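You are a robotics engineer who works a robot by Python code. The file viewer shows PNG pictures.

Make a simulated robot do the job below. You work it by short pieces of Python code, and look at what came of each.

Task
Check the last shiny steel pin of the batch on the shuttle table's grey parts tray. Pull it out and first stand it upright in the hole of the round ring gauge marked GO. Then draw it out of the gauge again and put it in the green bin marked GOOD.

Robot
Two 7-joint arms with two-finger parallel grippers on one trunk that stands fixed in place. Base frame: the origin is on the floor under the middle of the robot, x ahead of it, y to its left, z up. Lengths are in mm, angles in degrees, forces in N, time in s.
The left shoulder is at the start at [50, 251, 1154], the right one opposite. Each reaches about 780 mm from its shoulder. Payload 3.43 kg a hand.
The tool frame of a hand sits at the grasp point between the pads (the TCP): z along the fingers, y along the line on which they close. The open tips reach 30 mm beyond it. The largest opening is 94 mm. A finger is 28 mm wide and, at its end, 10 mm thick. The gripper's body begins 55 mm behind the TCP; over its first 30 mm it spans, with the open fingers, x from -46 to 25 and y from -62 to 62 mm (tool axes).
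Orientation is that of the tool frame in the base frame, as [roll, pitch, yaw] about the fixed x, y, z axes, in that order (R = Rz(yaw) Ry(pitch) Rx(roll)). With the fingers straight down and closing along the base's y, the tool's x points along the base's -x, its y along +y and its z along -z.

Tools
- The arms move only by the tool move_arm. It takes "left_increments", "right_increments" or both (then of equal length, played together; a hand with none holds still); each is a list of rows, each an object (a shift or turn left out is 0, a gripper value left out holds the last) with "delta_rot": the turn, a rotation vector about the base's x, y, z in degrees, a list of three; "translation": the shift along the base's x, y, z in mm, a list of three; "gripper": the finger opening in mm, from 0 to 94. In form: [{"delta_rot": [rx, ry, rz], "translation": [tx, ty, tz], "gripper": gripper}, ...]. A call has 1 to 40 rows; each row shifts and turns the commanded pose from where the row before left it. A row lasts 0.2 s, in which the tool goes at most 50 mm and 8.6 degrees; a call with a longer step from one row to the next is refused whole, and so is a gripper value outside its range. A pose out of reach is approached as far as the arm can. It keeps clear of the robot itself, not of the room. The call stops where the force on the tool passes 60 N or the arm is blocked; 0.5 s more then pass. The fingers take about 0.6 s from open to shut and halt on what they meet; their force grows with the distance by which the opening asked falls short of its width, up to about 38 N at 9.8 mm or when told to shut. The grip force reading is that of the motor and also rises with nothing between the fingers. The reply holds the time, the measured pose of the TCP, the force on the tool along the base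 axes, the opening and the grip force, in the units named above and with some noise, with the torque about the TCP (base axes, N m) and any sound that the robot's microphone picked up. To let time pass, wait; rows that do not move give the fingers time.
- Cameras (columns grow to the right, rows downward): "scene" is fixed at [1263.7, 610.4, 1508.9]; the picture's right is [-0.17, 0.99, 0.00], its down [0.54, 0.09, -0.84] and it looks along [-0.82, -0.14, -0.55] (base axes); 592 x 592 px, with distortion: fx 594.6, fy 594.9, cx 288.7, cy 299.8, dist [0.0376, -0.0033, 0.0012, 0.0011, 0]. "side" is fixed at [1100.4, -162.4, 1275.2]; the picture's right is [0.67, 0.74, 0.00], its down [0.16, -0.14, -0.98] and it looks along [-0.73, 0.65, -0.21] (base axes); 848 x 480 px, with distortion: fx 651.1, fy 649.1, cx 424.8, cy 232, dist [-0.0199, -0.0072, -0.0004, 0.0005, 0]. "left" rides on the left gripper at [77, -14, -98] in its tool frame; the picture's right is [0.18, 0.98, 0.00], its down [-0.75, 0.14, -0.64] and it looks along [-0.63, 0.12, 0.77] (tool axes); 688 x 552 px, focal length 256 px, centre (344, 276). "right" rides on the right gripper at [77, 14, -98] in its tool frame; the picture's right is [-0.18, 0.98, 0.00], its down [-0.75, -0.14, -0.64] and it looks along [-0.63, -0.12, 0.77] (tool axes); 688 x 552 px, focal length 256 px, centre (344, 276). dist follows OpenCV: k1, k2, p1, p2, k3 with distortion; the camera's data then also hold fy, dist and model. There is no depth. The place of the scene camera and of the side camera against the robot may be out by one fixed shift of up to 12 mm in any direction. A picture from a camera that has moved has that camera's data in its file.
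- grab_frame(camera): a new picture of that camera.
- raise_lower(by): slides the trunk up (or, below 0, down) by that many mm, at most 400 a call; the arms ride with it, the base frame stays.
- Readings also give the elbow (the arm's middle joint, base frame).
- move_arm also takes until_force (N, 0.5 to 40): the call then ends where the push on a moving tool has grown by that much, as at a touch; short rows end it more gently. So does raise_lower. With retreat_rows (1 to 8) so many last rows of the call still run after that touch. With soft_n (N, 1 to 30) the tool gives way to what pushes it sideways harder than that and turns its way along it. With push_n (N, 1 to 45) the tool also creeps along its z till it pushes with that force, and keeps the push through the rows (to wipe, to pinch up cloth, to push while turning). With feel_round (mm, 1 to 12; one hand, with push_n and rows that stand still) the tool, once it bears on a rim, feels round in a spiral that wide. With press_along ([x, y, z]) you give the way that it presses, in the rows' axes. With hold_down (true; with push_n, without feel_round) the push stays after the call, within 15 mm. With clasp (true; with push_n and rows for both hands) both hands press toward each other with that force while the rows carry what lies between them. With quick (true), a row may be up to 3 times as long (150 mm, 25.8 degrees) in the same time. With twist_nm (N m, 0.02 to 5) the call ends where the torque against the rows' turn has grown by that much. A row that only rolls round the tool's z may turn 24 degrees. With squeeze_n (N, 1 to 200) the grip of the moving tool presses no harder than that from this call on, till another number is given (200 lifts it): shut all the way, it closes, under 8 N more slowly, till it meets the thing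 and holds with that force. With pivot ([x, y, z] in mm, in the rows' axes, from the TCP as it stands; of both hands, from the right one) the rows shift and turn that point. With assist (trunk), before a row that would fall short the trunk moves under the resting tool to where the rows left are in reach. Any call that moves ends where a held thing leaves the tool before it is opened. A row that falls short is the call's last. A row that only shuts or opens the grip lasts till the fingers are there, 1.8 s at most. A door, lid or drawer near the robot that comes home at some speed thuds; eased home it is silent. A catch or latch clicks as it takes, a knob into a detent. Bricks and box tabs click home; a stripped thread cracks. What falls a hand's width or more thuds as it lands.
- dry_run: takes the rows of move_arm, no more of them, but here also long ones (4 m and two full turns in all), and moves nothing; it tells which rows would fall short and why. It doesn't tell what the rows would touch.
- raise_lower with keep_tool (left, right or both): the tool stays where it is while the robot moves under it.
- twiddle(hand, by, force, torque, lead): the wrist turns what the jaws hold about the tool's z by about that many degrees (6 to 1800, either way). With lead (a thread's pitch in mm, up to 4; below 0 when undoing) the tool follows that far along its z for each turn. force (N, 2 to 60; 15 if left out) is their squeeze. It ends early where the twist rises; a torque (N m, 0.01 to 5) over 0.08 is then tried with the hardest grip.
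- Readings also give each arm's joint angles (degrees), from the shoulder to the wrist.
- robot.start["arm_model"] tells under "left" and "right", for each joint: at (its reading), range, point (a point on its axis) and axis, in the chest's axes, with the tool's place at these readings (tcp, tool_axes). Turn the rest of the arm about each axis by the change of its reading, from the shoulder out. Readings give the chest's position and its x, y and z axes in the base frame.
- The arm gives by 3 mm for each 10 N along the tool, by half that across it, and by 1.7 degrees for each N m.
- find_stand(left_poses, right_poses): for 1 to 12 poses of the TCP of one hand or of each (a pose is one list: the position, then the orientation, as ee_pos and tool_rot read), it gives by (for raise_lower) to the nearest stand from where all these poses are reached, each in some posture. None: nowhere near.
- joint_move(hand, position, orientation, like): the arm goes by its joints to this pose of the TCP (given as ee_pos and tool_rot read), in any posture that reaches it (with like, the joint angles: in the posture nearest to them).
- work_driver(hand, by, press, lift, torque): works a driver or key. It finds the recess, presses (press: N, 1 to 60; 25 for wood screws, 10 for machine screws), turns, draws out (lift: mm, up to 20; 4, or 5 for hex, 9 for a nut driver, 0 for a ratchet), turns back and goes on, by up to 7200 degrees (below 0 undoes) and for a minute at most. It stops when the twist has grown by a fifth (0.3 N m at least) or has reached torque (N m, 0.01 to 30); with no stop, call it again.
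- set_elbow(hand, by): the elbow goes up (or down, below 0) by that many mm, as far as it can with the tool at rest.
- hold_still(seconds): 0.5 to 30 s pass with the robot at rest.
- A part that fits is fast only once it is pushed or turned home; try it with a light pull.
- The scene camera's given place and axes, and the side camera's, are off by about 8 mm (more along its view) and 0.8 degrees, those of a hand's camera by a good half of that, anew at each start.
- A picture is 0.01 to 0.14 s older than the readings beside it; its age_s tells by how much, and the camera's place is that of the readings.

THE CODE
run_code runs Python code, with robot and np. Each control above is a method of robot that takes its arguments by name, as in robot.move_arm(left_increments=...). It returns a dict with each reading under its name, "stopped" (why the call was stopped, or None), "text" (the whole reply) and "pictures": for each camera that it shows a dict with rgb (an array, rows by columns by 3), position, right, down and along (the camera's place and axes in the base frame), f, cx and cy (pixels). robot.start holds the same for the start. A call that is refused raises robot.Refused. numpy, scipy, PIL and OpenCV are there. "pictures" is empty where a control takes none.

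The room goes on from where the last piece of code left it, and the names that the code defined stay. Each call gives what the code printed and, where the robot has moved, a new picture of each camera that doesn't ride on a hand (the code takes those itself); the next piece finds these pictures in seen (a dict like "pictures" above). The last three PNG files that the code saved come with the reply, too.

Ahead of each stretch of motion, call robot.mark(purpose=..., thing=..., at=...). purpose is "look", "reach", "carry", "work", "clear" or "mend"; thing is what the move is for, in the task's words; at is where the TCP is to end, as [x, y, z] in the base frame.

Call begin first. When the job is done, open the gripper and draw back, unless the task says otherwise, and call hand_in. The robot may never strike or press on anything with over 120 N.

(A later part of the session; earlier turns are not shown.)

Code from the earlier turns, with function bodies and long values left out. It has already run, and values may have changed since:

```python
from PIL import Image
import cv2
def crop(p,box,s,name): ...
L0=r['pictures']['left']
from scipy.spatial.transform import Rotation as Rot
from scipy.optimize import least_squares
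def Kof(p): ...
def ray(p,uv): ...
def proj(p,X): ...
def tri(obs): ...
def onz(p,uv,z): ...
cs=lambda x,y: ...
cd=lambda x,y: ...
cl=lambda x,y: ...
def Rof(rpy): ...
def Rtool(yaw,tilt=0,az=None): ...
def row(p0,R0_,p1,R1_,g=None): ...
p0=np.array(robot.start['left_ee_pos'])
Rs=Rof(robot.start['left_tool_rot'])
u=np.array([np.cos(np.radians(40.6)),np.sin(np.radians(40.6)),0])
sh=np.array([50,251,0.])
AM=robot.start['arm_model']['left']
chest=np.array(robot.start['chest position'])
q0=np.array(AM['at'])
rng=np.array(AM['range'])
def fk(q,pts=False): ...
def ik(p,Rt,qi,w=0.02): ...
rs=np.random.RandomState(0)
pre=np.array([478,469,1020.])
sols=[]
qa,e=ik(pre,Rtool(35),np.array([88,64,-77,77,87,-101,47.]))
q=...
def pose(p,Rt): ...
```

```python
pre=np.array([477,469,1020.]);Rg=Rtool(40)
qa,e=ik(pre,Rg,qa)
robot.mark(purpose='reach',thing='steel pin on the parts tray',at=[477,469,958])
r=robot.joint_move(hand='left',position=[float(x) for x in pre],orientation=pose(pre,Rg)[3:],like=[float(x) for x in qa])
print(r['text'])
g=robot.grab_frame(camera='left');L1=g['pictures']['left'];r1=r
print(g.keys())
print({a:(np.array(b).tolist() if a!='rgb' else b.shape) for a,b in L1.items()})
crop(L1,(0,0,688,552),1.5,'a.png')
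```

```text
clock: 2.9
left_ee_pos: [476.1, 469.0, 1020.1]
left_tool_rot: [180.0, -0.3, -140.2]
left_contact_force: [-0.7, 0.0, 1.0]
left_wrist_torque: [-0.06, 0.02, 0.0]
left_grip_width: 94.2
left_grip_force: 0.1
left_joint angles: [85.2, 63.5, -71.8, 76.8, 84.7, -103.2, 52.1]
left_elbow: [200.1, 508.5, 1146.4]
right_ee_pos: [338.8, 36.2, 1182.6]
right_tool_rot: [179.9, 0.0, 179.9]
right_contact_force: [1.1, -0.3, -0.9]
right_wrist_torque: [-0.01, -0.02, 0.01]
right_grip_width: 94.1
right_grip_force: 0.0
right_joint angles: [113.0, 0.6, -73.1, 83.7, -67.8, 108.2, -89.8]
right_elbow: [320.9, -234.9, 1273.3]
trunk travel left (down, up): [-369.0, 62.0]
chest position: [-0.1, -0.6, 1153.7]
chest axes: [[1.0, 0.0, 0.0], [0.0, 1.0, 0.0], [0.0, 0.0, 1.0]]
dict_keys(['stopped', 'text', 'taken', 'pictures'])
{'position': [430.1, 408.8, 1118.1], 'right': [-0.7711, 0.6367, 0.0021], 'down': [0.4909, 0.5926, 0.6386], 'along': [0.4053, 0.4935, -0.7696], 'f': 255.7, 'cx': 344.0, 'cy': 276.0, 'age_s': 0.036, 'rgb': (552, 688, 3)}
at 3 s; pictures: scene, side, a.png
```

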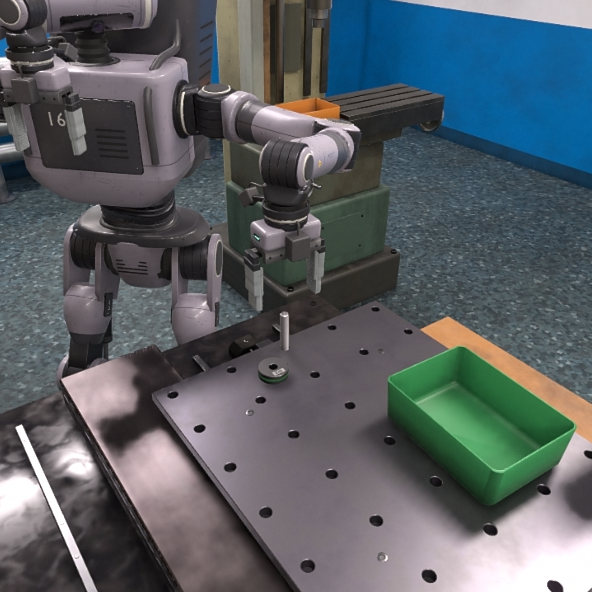

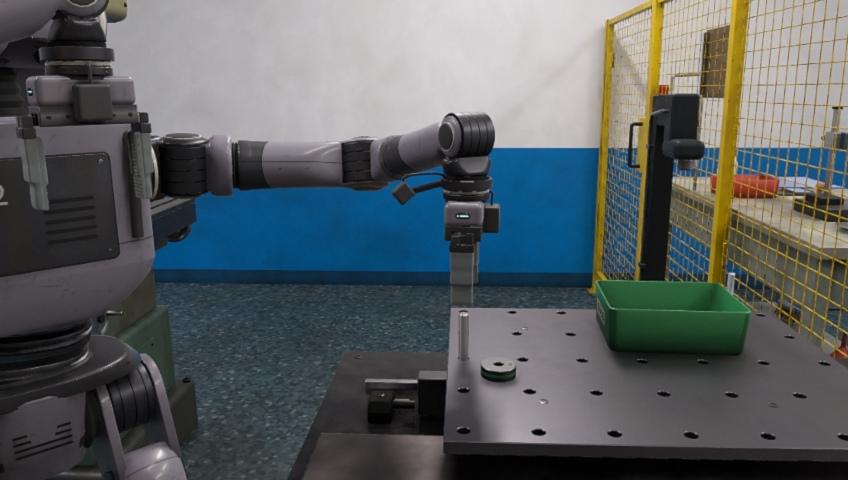

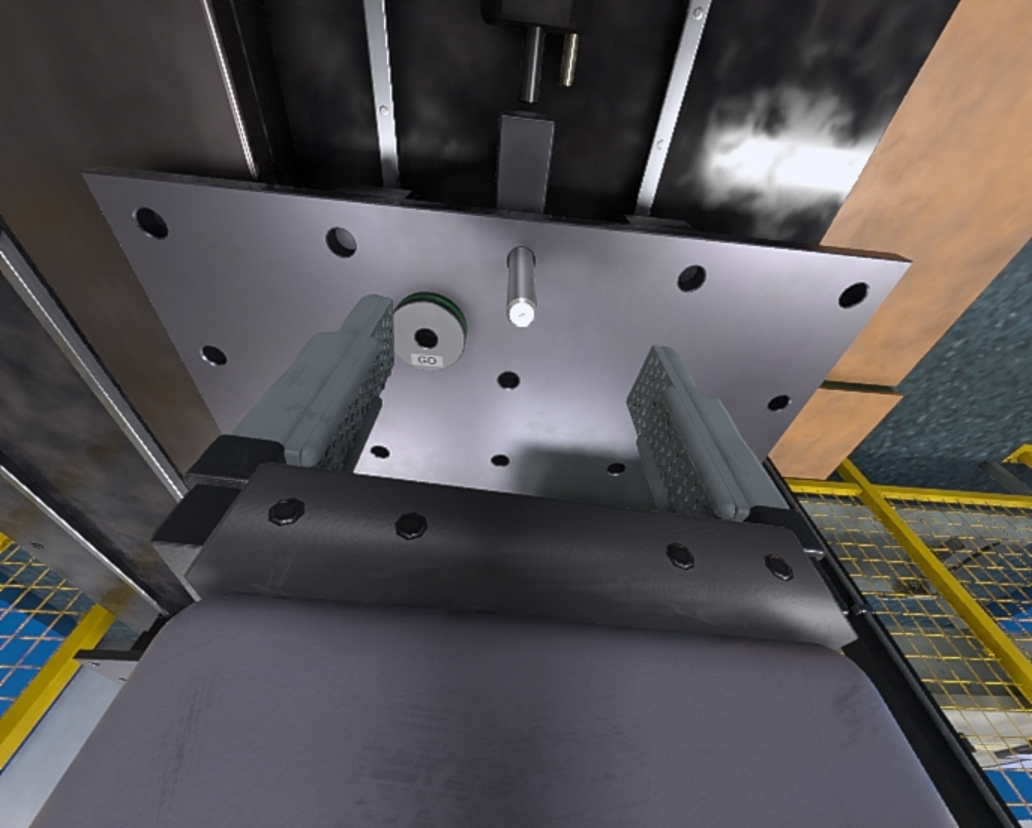

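```python
def avg(cam,n=5):
    ps=[robot.grab_frame(camera=cam)['pictures'][cam] for _ in range(n)]
    p=dict(ps[-1]);p['rgb']=np.mean([q['rgb'].astype(float) for q in ps],0).round().astype(np.uint8)
    for k in ('position','right','down','along'): p[k]=np.mean([q[k] for q in ps],0)
    return p
L1=avg('left',3);S1=avg('scene',3);D1=avg('side',3)
crop(L1,(235,145,455,275),5,'a.png')
crop(S1,(225,240,345,390),7,'b.png')
crop(D1,(420,240,540,390),7,'c.png')
```

```text
at 3 s; pictures: a.png, b.png, c.png
```

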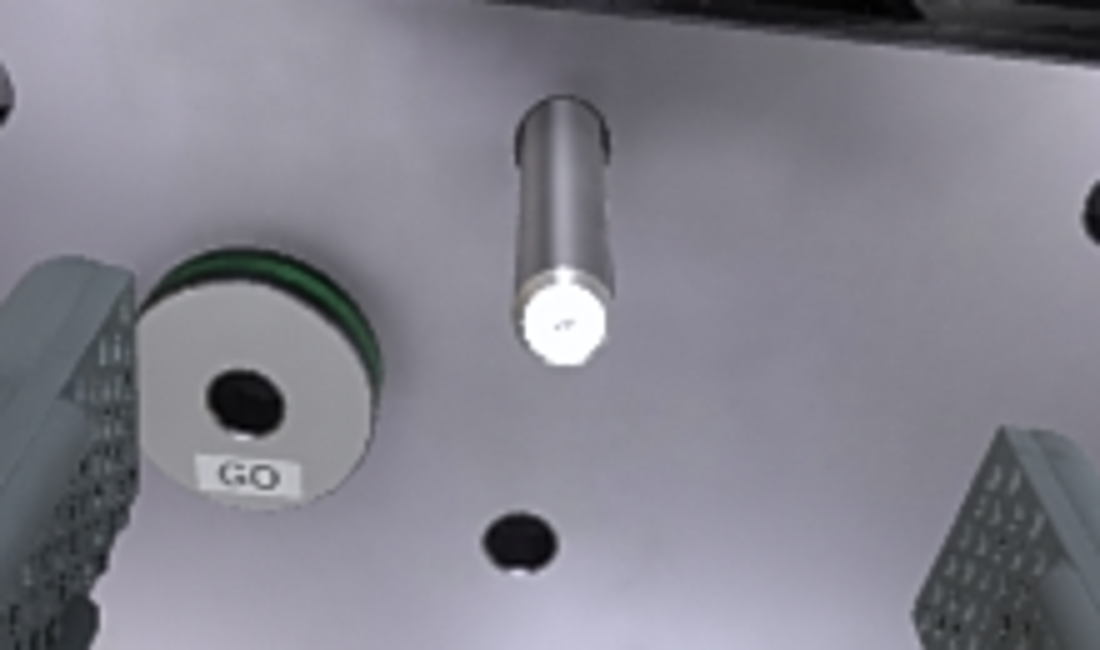

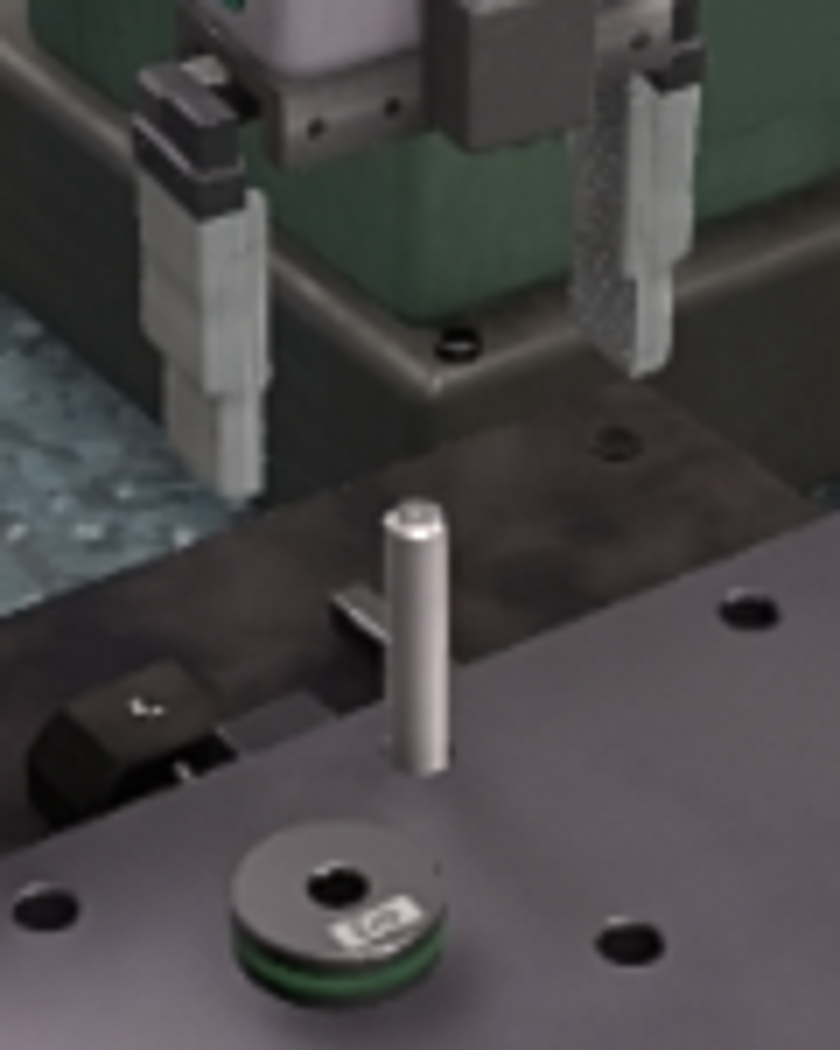

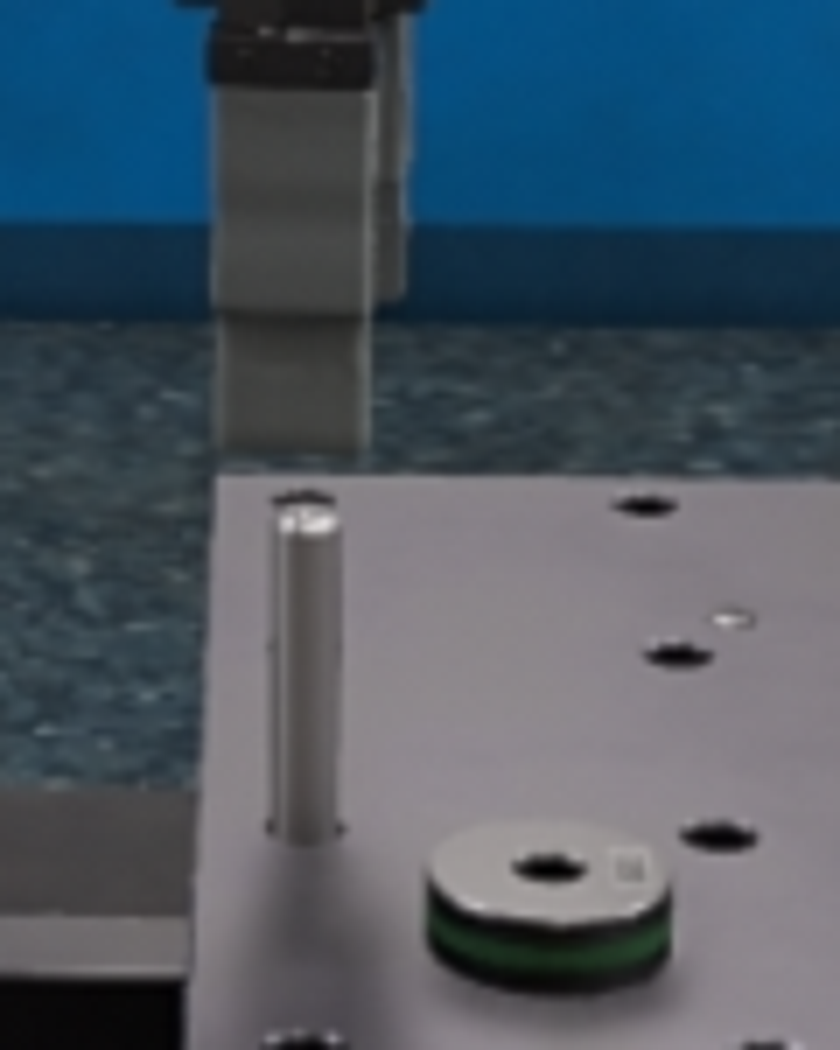

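```python
from scipy import ndimage as ndi
def blob(p,uv,rad):
    g=p['rgb'].astype(float).mean(2);x,y=int(round(uv[0])),int(round(uv[1]))
    w=g[y-rad:y+rad+1,x-rad:x+rad+1];s=6
    W=cv2.resize(w,None,fx=s,fy=s,interpolation=cv2.INTER_CUBIC)
    bg=np.median(np.r_[w[0],w[-1],w[:,0],w[:,-1]]);lo=w[rad-2:rad+3,rad-2:rad+3].min()
    m=W<(bg+min(lo,np.percentile(w,3)))/2
    lab,n=ndi.label(m);cms=ndi.center_of_mass(m,lab,range(1,n+1))
    k=int(np.argmin([np.hypot(c[0]-W.shape[0]/2,c[1]-W.shape[1]/2) for c in cms]))+1
    pts=np.argwhere(lab==k)[:,::-1].astype(np.int32);h=cv2.convexHull(pts);M=cv2.moments(h)
    return np.array([x-rad+(M['m10']/M['m00']+.5)/s-.5,y-rad+(M['m01']/M['m00']+.5)/s-.5])
H={}
H['L1']={k:blob(L1,np.array(v)/1.5-.5,14 if k[0]==0 else 10) for k,v in {(0,-2):(152,223),(0,-1):(342,242),(0,1):(692,278),(0,2):(853,294),(1,-2):(213,355),(1,0):(509,380),(1,2):(779,403),(2,-1):(380,452),(2,0):(500,460),(2,1):(616,468)}.items()}
c1=lambda x,y:np.array([235+x/5-.5,145+y/5-.5])
H['L1'][(0,0)]=c1(563,141)
H['S']={k:blob(S1,v,9) for k,v in {(0,-2):(173,394),(0,-1):(231,370),(0,1):(332,327),(0,2):(375,309),(1,-2):(199,428),(1,-1):(260,400),(1,0):(315,374),(1,1):(364,352),(1,2):(408,332),(2,-2):(230,467),(2,-1):(293,434),(2,0):(350,405),(3,-2):(265,512),(3,-1):(331,473),(3,0):(389,440),(4,-2):(307,566),(4,-1):(376,520),(4,0):(436,482),(5,-1):(429,576),(5,0):(490,529)}.items()}
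H['D']={k:blob(D1,v,9) for k,v in {(0,-2):(463,431),(0,-1):(463,390),(1,-2):(539,432),(1,-1):(529,391),(1,0):(523,359),(1,1):(517,334),(2,-2):(614,434),(2,-1):(596,393),(2,0):(582,360),(2,1):(570,334),(3,-2):(691,435),(3,-1):(663,394),(4,-2):(768,436),(4,-1):(731,395),(5,-1):(799,396)}.items()}
H['L0']={k:blob(L0,v,6) for k,v in {(0,-2):(290,302),(0,-1):(326,283),(0,1):(416,238),(0,2):(474,208),(1,0):(388,288),(1,-1):(348,306),(2,0):(405,310),(2,-1):(367,326),(1,2):(487,244),(2,2):(498,273),(3,2):(507,297)}.items()}
cs1=lambda x,y:np.array([225+x/7-.5,240+y/7-.5]);cd1=lambda x,y:np.array([420+x/7-.5,240+y/7-.5])
PT={'L1':c1(565,323),'S':cs1(416,517),'D':cd1(309,519),'L0':np.array(cl(457,458))}
GA={'L1':blob(L1,c1(246,402),10),'S':blob(S1,cs1(338,886),6),'D':blob(D1,cd1(549,867),6),'L0':blob(L0,cl(342,524),5)}
print(GA)
tcp1=np.array(r1['left_ee_pos']);Rt1=Rof(r1['left_tool_rot'])
FT=[('D',(0,-57,30),cd1(294,452),.7),('S',(-14,-52,30),cs1(240,500),.8),('S',(-14,52,30),cs1(652,373),.8),
    ('L1',(14,-47,30),c1(135,270),2),('L1',(14,47,30),c1(1003,427),2),('L1',(-14,-47,30),c1(137,490),3),('L1',(-14,47,30),c1(915,610),3)]
def adj(p,d):
    B=np.stack([p['right'],p['down'],p['along']],1);U,_,Vt=np.linalg.svd(B);B=U@Vt
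    B2=B@Rot.from_rotvec(np.radians(d[3:6])).as_matrix()
    q=dict(p);q['position']=p['position']+B@d[:3];q['right'],q['down'],q['along']=B2.T;return q
def cams(x): return {'S':adj(S1,x[0:6]),'D':adj(D1,x[6:12]),'L1':adj(L1,x[12:18]),'L0':adj(adj(L0,x[12:18]),x[30:36])}
def gp(x,k):
    a=np.radians(x[21]);return x[18:21]+k[0]*x[22]*np.array([np.cos(a),np.sin(a),0])+k[1]*x[23]*np.array([-np.sin(a),np.cos(a),0])
def res(x,show=False):
    C=cams(x);o=[]
    for c in H:
        ks=list(H[c]);e=proj(C[c],np.array([gp(x,k) for k in ks]))-np.array([H[c][k] for k in ks]);o+=list(e.ravel()/.35)
        if show: print(c,'rms',np.sqrt((e**2).mean()).round(2),'max',abs(e).max().round(2))
    for c in PT:
        e1=proj(C[c],x[24:27])[0]-PT[c];e2=proj(C[c],x[27:30])[0]-GA[c];o+=list(e1/.4)+list(e2/.35)
        if show: print(c,e1,e2)
    for c,t,uv,s in FT:
        e=proj(C[c],tcp1+Rt1.apply(t))[0]-uv;o+=list(e/s)
        if show: print(c,t,e)
    o+=list(x[0:3]/8)+list(x[3:6]/.6)+list(x[6:9]/8)+list(x[9:12]/.6)+list(x[12:15]/3)+list(x[15:18]/.35)+list(x[30:33]/.5)+list(x[33:36]/.1)
    return np.array(o)
x0=np.r_[np.zeros(18),478,469,892,45,85,104,478,469,962,550,464,908,np.zeros(6)]
sol=least_squares(res,x0,loss='soft_l1',f_scale=2);X=sol.x;res(X,True)
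np.set_printoptions(precision=2,suppress=True)
sd=np.sqrt(np.diag(np.linalg.inv(sol.jac.T@sol.jac)))
for n,s in [('S',slice(0,6)),('D',slice(6,12)),('L',slice(12,18)),('grid',slice(18,24)),('pin top',slice(24,27)),('gauge',slice(27,30))]: print(n,X[s],sd[s])
C=cams(X)
binc=np.array([tri([(C['S'],a),(C['D'],b)])[0] for a,b in [((388,378),(607,310)),((463,346),(596,282)),((576,426),(720,283)),((495,473),(750,313))]]);print(binc)
print('pin dia',np.linalg.norm(onz(C['L1'],c1(513,312),X[26]-2)-onz(C['L1'],c1(614,318),X[26]-2)),'gauge hole',np.linalg.norm(onz(C['L1'],c1(207,397),X[29])-onz(C['L1'],c1(286,407),X[29])),'tray hole',np.linalg.norm(onz(C['L1'],c1(483,541),X[20])-onz(C['L1'],c1(558,545),X[20])))
```

```text
{'L1': array([283.7, 225.1]), 'S': array([272.9, 366.5]), 'D': array([498.1, 363.7]), 'L0': array([357.4, 292.9])}
L1 rms 0.33 max 0.94
S rms 0.45 max 2.72
D rms 0.1 max 0.2
L0 rms 0.08 max 0.15
L1 [-0.1 -0.2] [ 0. -0.]
S [0.5 0.3] [-0.  -0.1]
D [ 0.1 -0.4] [0.1 0.1]
L0 [-0.2  0.1] [-0. -0.]
D (0, -57, 30) [-0.4  0.2]
S (-14, -52, 30) [ 1.2 -0.6]
S (-14, 52, 30) [-0.5 -0.2]
L1 (14, -47, 30) [ 1.7 -0.1]
L1 (14, 47, 30) [-1.3 -1.1]
L1 (-14, -47, 30) [2.  0.6]
L1 (-14, 47, 30) [-1.9  0.6]
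S [-6.3   2.87  9.43  0.16  0.43 -0.39] [3.09 1.49 3.07 0.08 0.18 0.13]
D [-0.97  4.88  7.11 -0.25 -0.07  0.34] [2.93 1.61 3.12 0.09 0.18 0.07]
L [ 2.02 -1.69 -0.47 -0.41 -0.34 -0.38] [0.69 0.66 0.81 0.12 0.12 0.14]
grid [474.8  467.84 888.48  44.92  84.99 102.63] [0.6  0.56 0.72 0.17 0.28 0.29]
pin top [474.86 468.26 957.32] [0.62 0.6  0.79]
gauge [546.57 462.75 904.77] [0.72 0.64 0.77]
[[600.   638.32 953.44]
 [507.72 747.3  954.36]
 [659.48 871.9  960.38]
 [751.83 764.25 957.66]]
pin dia 13.686260180427203 gauge hole 14.579115522585345 tray hole 16.34471726682722
at 3 s; pictures: none, as the robot has not moved
```

```python
def cur(r): return np.array(r['left_ee_pos'],float),Rof(r['left_tool_rot'])
def ease(n): 
    s=np.linspace(0,1,n+1);return .5*s+.5*(3*s**2-2*s**3)
def line(p0,R0_,p1,R1_,n,g=None):
    s=ease(n);dv=np.array(p1,float)-p0;dr=(R1_*R0_.inv()).as_rotvec(degrees=True);rows=[]
    for i in range(n):
        d={'translation':[float(x) for x in dv*(s[i+1]-s[i])],'delta_rot':[float(x) for x in dr*(s[i+1]-s[i])]}
        if g is not None: d['gripper']=float(g[i] if hasattr(g,'__len__') else g)
        rows.append(d)
    return rows
def brief(r):
    print('\n'.join(l for l in r['text'].split('\n') if not l.startswith(('right_','chest axes','trunk travel'))))
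pin=np.array([474.9,468.1,952.])
robot.mark(purpose='reach',thing='steel pin on the parts tray',at=pin.tolist())
r=robot.move_arm(left_increments=line(*cur(r1),pin,Rg,6,g=[75,58,44,34,30,30]));brief(r);r2=r
L2=avg('left',2)
im=L2['rgb'].copy();c=adj(L2,X[12:18])
big=cv2.resize(im[150:350,240:440],None,fx=5,fy=5,interpolation=cv2.INTER_CUBIC)
for P3 in (X[18:21],X[24:27],X[27:30]):
    uv=(proj(c,P3)[0]+.5-[240,150])*5;cv2.drawMarker(big,tuple(int(v) for v in uv),(255,0,0),cv2.MARKER_CROSS,16,1)
Image.fromarray(big).save('a.png')
D2=avg('side',2);crop(D2,(420,260,540,400),7,'b.png')
```

```text
clock: 4.5
left_ee_pos: [474.3, 467.6, 951.6]
left_tool_rot: [-180.0, 0.1, -139.8]
left_contact_force: [-0.3, -0.1, -0.3]
left_wrist_torque: [0.01, -0.01, -0.01]
left_grip_width: 30.1
left_grip_force: 0.2
left_joint angles: [78.4, 65.3, -75.8, 79.0, 84.5, -92.5, 53.2]
left_elbow: [190.0, 513.2, 1129.8]
left joints allow a turn about the tool's z of: [220.0, -120.0]
chest position: [-0.8, -0.0, 1154.3]
at 4 s; pictures: scene, side, a.png, b.png
```

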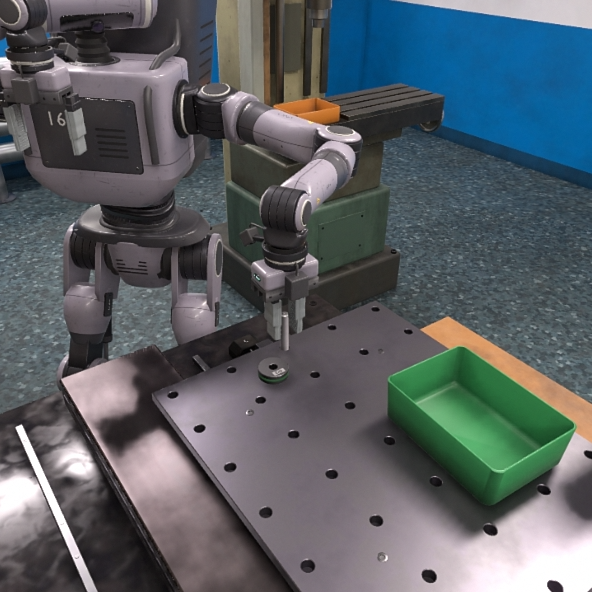

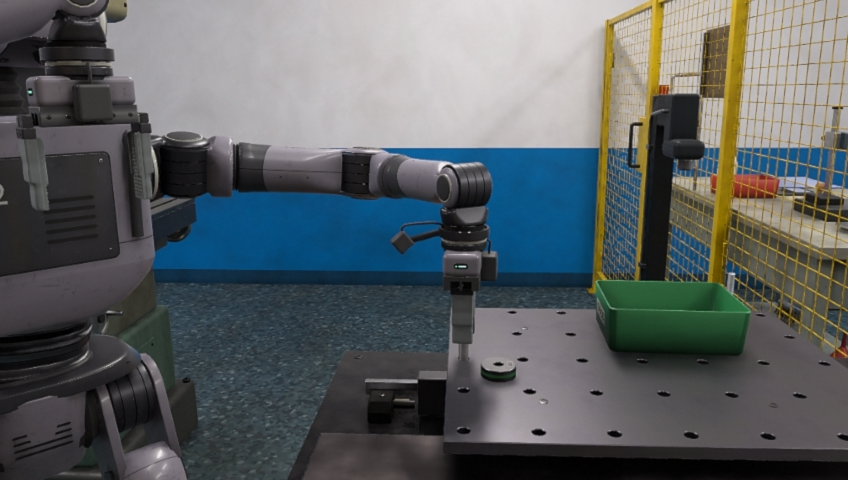

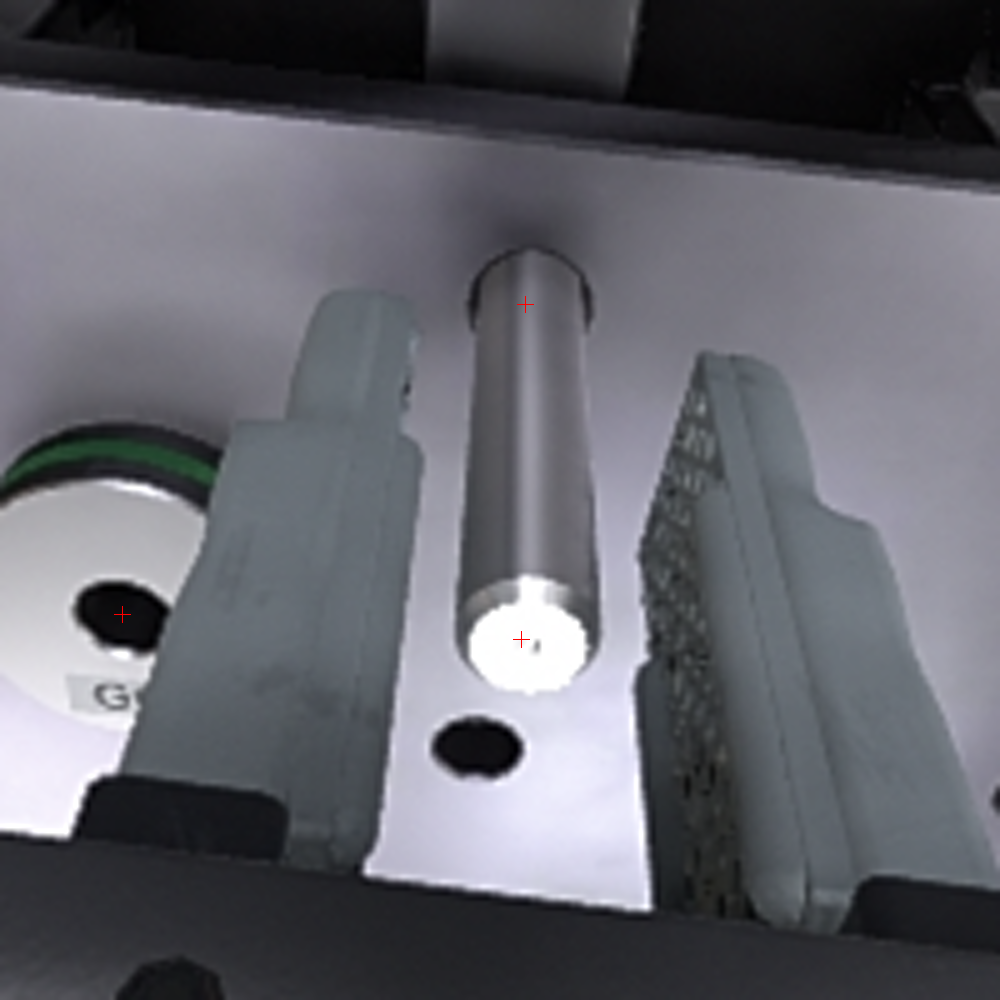

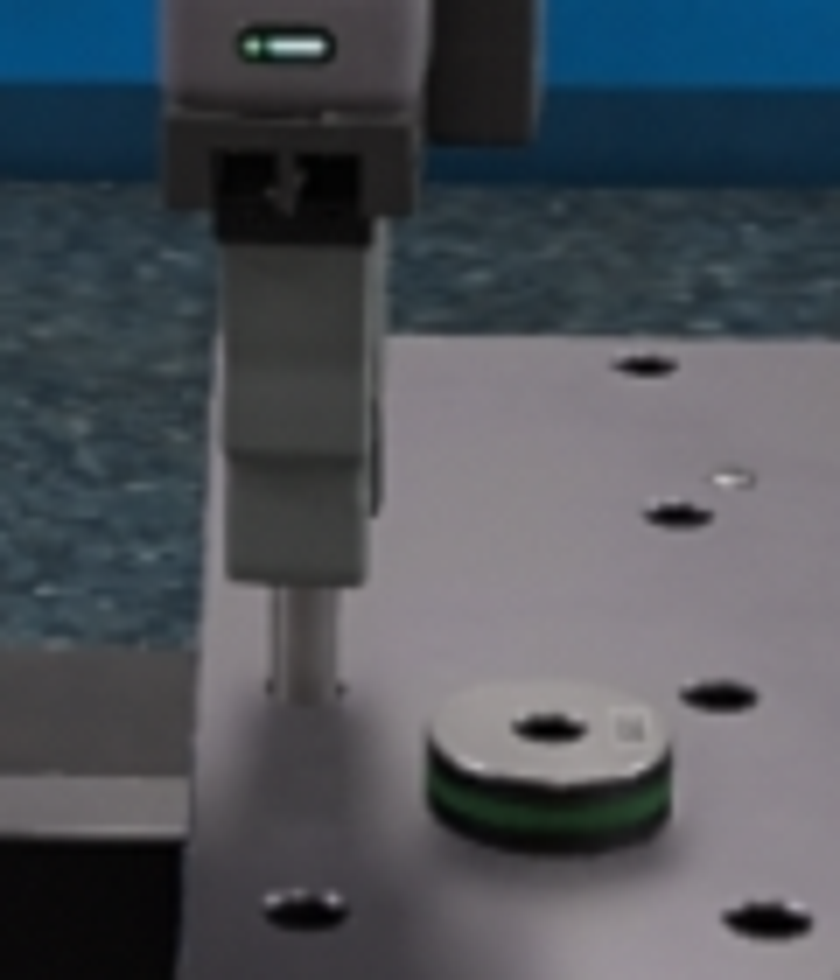

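```python
print((proj(c,np.array([cur(r2)[0]+cur(r2)[1].apply(t) for t in [(14,-15,30),(14,15,30)]]))+.5-[240,150])*5)
r=robot.move_arm(left_increments=[{'translation':[0.2,0.9,0],'gripper':20},{'gripper':0}]);brief(r);r3=r
L3=avg('left',2);crop(L3,(240,150,440,350),5,'a.png')
```

```text
[[411.6  297.41]
 [683.39 345.91]]
clock: 5.6
left_ee_pos: [476.6, 469.5, 951.4]
left_tool_rot: [-179.9, 0.1, -139.8]
left_contact_force: [0.4, -0.5, 0.8]
left_wrist_torque: [-0.08, -0.06, 0.0]
left_grip_width: 13.0
left_grip_force: 38.0
left_joint angles: [78.3, 65.1, -75.7, 78.6, 84.4, -92.5, 52.9]
left_elbow: [190.8, 513.9, 1132.2]
left joints allow a turn about the tool's z of: [220.0, -120.0]
chest position: [-0.9, -0.1, 1154.3]
at 6 s; pictures: scene, side, a.png
```

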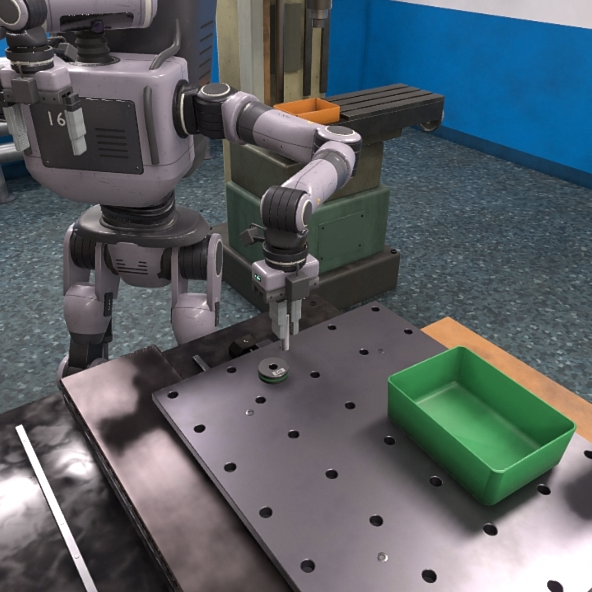

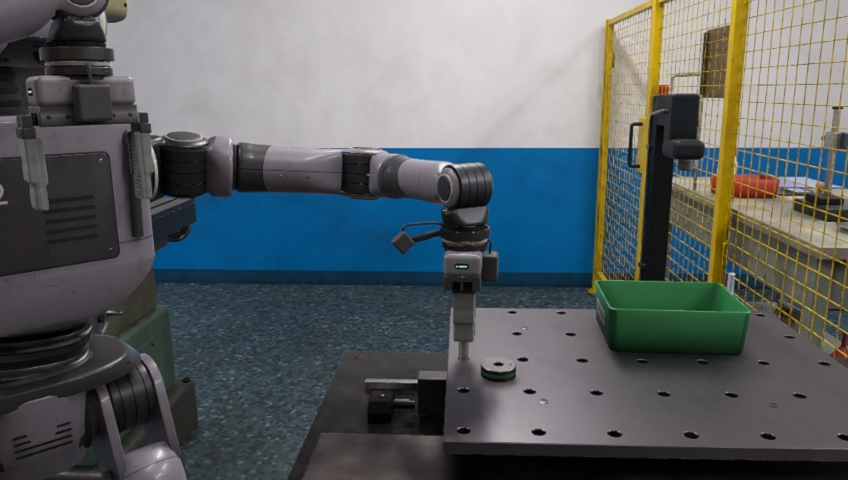

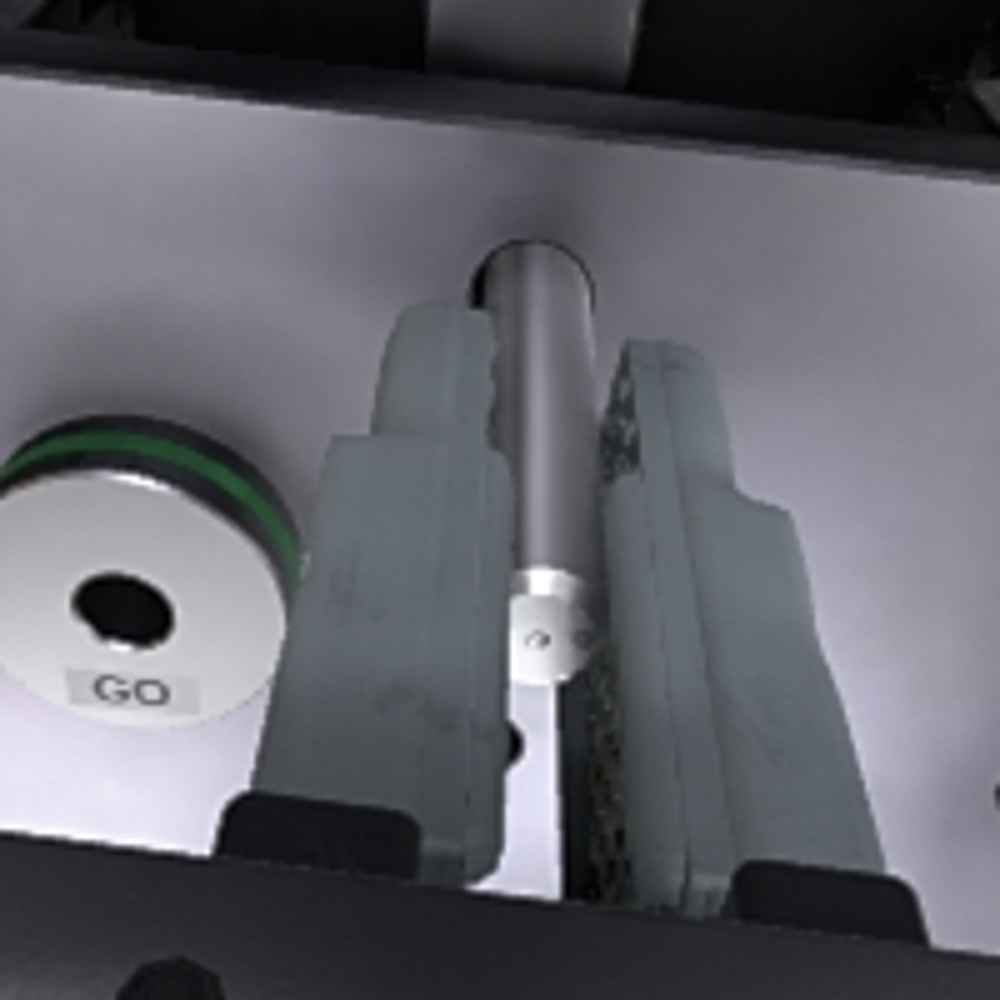

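```python
robot.mark(purpose='work',thing='steel pin, pulled out of the tray',at=[475.5,469,997])
r=robot.move_arm(left_increments=[{'translation':[0,0,z]} for z in (3,6,9,11,10,6)]);brief(r);r4=r
L4=avg('left',3);crop(L4,(240,150,440,350),5,'a.png')
S4=avg('scene',3);D4=avg('side',3)
crop(S4,(225,260,345,390),7,'b.png');crop(D4,(420,260,540,390),7,'c.png')
```

```text
clock: 7.2
left_ee_pos: [476.7, 467.9, 996.4]
left_tool_rot: [-180.0, 0.1, -139.8]
left_contact_force: [0.6, 0.7, -0.3]
left_wrist_torque: [-0.02, -0.01, -0.02]
left_grip_width: 13.0
left_grip_force: 38.4
left_joint angles: [82.9, 64.6, -73.2, 78.3, 84.8, -99.4, 53.0]
left_elbow: [192.7, 511.5, 1141.2]
left joints allow a turn about the tool's z of: [220.0, -120.0]
chest position: [-0.8, -0.1, 1154.3]
at 7 s; pictures: scene, side, a.png, b.png, c.png
```

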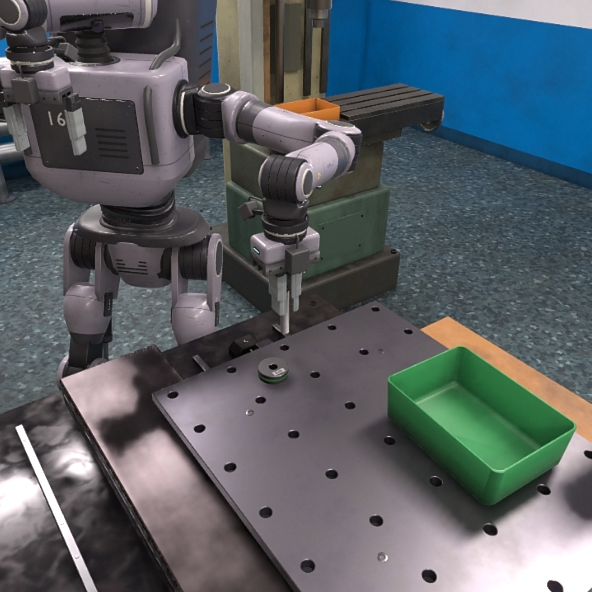

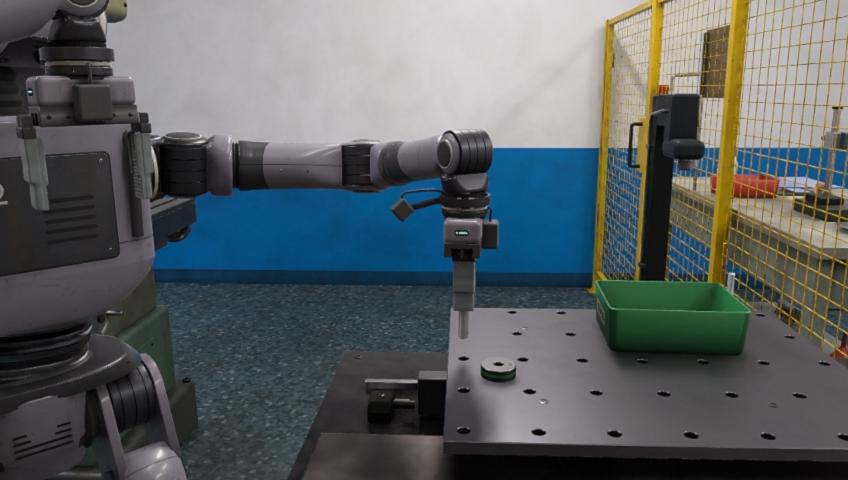

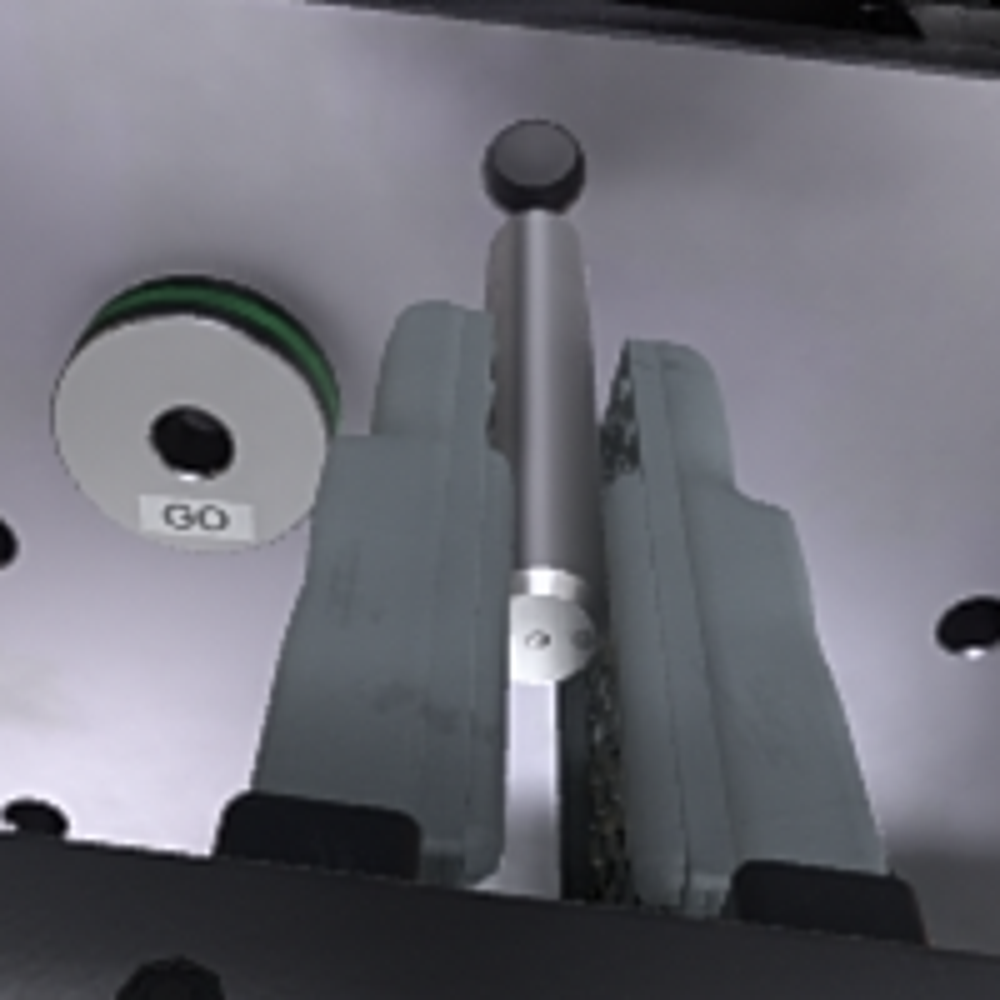

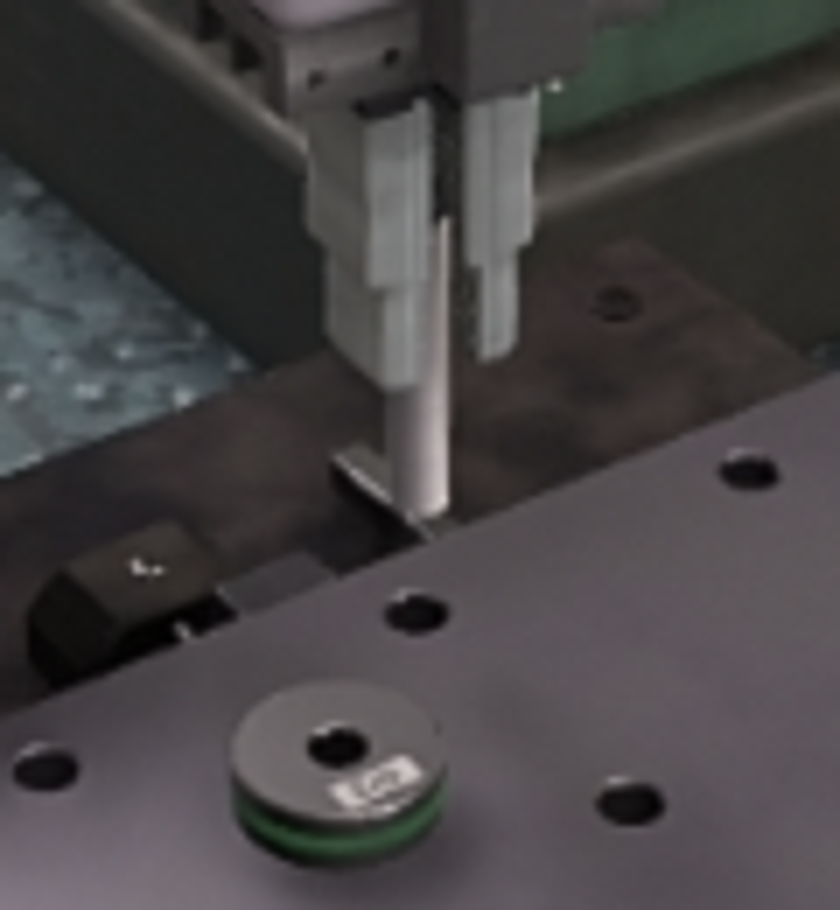

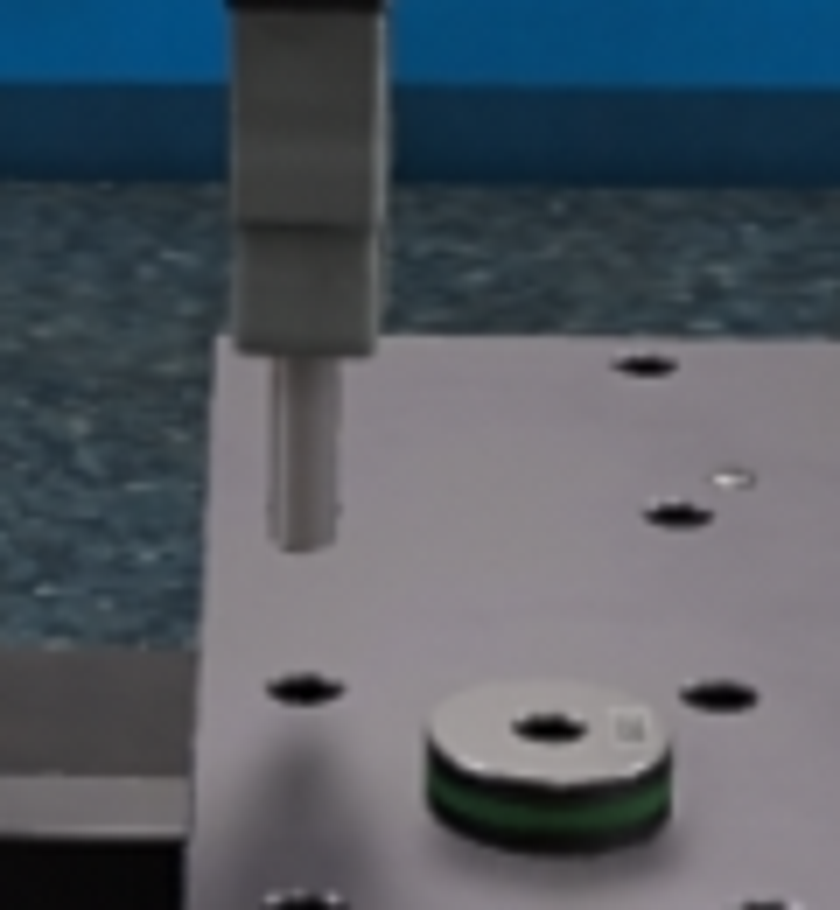

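```python
cs4=lambda x,y:np.array([225+x/7-.5,260+y/7-.5]);cd4=lambda x,y:np.array([420+x/7-.5,260+y/7-.5])
print('end',tri([(C['S'],cs4(421,503)),(C['D'],cd4(303.5,541))]))
print('hole',tri([(C['S'],blob(S4,cs4(417,613),8)),(C['D'],blob(D4,cd4(305,689),8))]))
def handpose(Lp,keys,extra=[]):
    c=adj(Lp,X[12:18]);P3=[];uv=[]
    for k in keys:
        w=X[27:30] if k=='g' else gp(X,k);a=proj(c,w)[0];dd=(w-c['position'])@c['along']
        P3.append(w);uv.append(blob(Lp,a,int(256*8/dd*1.35+2)))
    f=lambda d:np.r_[((proj(adj(c,d),np.array(P3))-np.array(uv))/.3).ravel(),d[:3]/1.,d[3:]/.1]
    s=least_squares(f,np.zeros(6),loss='soft_l1');print('pose fix',s.x,'res',s.fun[:-6]*.3)
    return adj(c,s.x)
c4=handpose(L4,[(0,0),(0,-1),(0,1),(1,1),'g'])
def overlay(img,cam,box,s,circles,name):
    big=cv2.resize(img[box[1]:box[3],box[0]:box[2]],None,fx=s,fy=s,interpolation=cv2.INTER_CUBIC)
    th=np.linspace(0,2*np.pi,36,endpoint=False)
    for ctr,rad,col in circles:
        uv=(proj(cam,np.array(ctr)+rad*np.c_[np.cos(th),np.sin(th),0*th])+.5-box[:2])*s
        for a in uv: cv2.circle(big,(int(round(a[0])),int(round(a[1]))),1,col,-1)
    Image.fromarray(big).save(name)
cl4=lambda x,y:np.array([240+x/5-.5,150+y/5-.5])
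top4=onz(c4,cl4(537,639),957.3+45);print('top',top4)
end4=tri([(C['S'],cs4(421,503)),(C['D'],cd4(303.5,541))])[0]
overlay(L4['rgb'],c4,np.array([260,165,380,295]),8,[(end4+[0,0,1.5],7,(255,0,0)),(end4+[0,0,20],7,(255,255,0)),(top4,6,(0,255,0)),(X[27:30],7.5,(0,255,255)),(X[18:21],8,(0,255,255))],'a.png')
```

```text
end (array([473.22, 468.56, 920.91]), [0.1, 0.1])
hole (array([474.45, 468.07, 888.39]), [0.1, 0.1])
pose fix [-0.27 -0.03  1.29 -0.01  0.01  0.01] res [-0.3   0.41  0.27 -0.21  0.02 -0.07  0.06 -0.06 -0.09  0.05]
top [ 475.24  469.56 1002.3 ]
at 7 s; pictures: a.png
```

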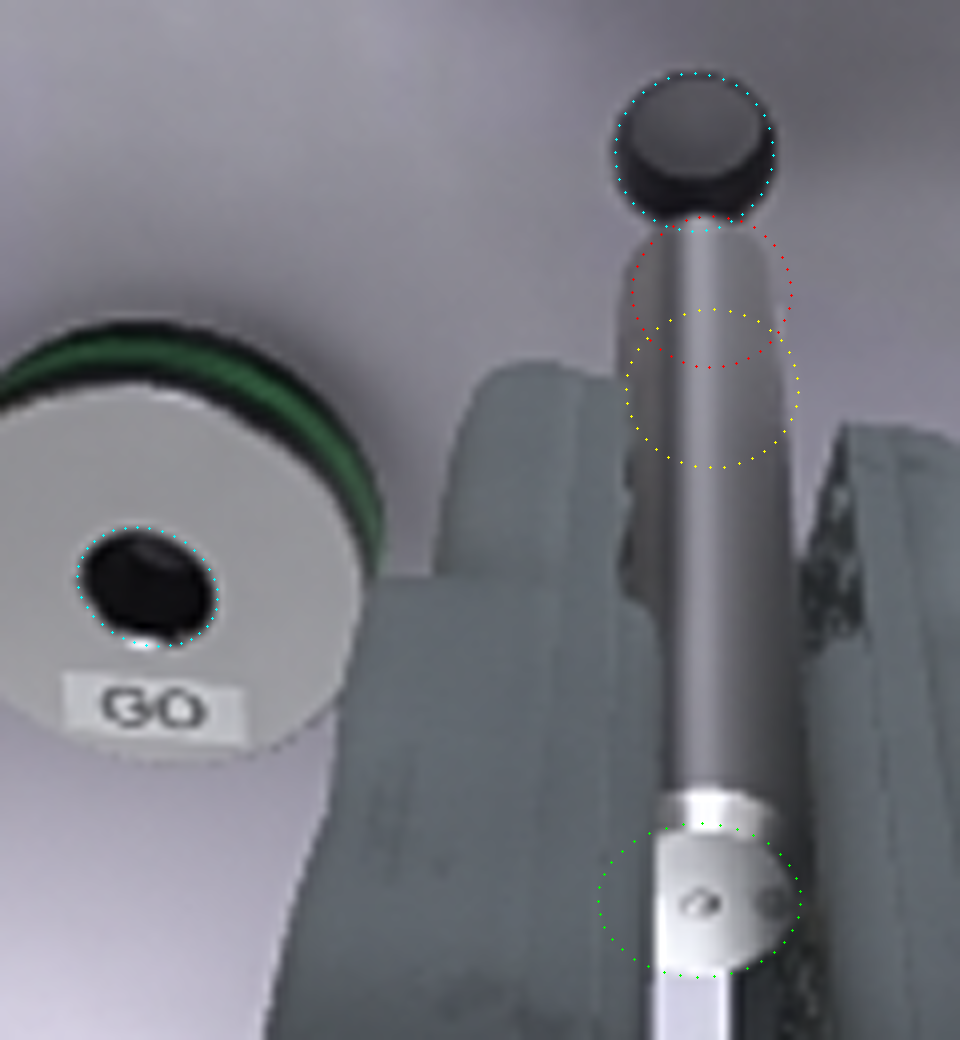

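```python
robot.mark(purpose='carry',thing='steel pin to the GO ring gauge',at=[548,463.5,963.5])
s=ease(7);zs=np.array([0,0,-.3,-1.2,-3,-6,-9.5,-12])
rows=[{'translation':[72.3*(s[i+1]-s[i]),-5.05*(s[i+1]-s[i]),float(zs[i+1]-zs[i])]} for i in range(7)]
r=robot.move_arm(left_increments=rows);brief(r);r5=r
L5=avg('left',3);S5=avg('scene',3);D5=avg('side',3)
c5=handpose(L5,[(0,0),(0,-1),(0,1)])
overlay(L5['rgb'],c5,np.array([290,145,410,265]),8,[(X[27:30],7.5,(0,255,255)),(X[27:30],24.5,(0,255,255)),(X[27:30]+[0,0,5.5],7,(255,0,0))],'a.png')
crop(S5,(245,325,305,395),14,'b.png');crop(D5,(468,320,528,390),14,'c.png')
```

```text
clock: 9.0
left_ee_pos: [549.5, 463.9, 983.6]
left_tool_rot: [-180.0, 0.1, -139.8]
left_contact_force: [-0.4, -0.5, -0.9]
left_wrist_torque: [0.01, 0.04, 0.01]
left_grip_width: 13.0
left_grip_force: 37.9
left_joint angles: [84.8, 48.1, -73.8, 52.5, 79.6, -97.5, 43.5]
left_elbow: [262.5, 461.1, 1141.6]
left joints allow a turn about the tool's z of: [210.0, -130.0]
chest position: [-0.7, -0.0, 1154.3]
pose fix [-1.56 -0.42  1.08 -0.   -0.01 -0.04] res [-0.15  0.13  0.07 -0.03  0.02 -0.12]
at 9 s; pictures: scene, side, a.png, b.png, c.png
```

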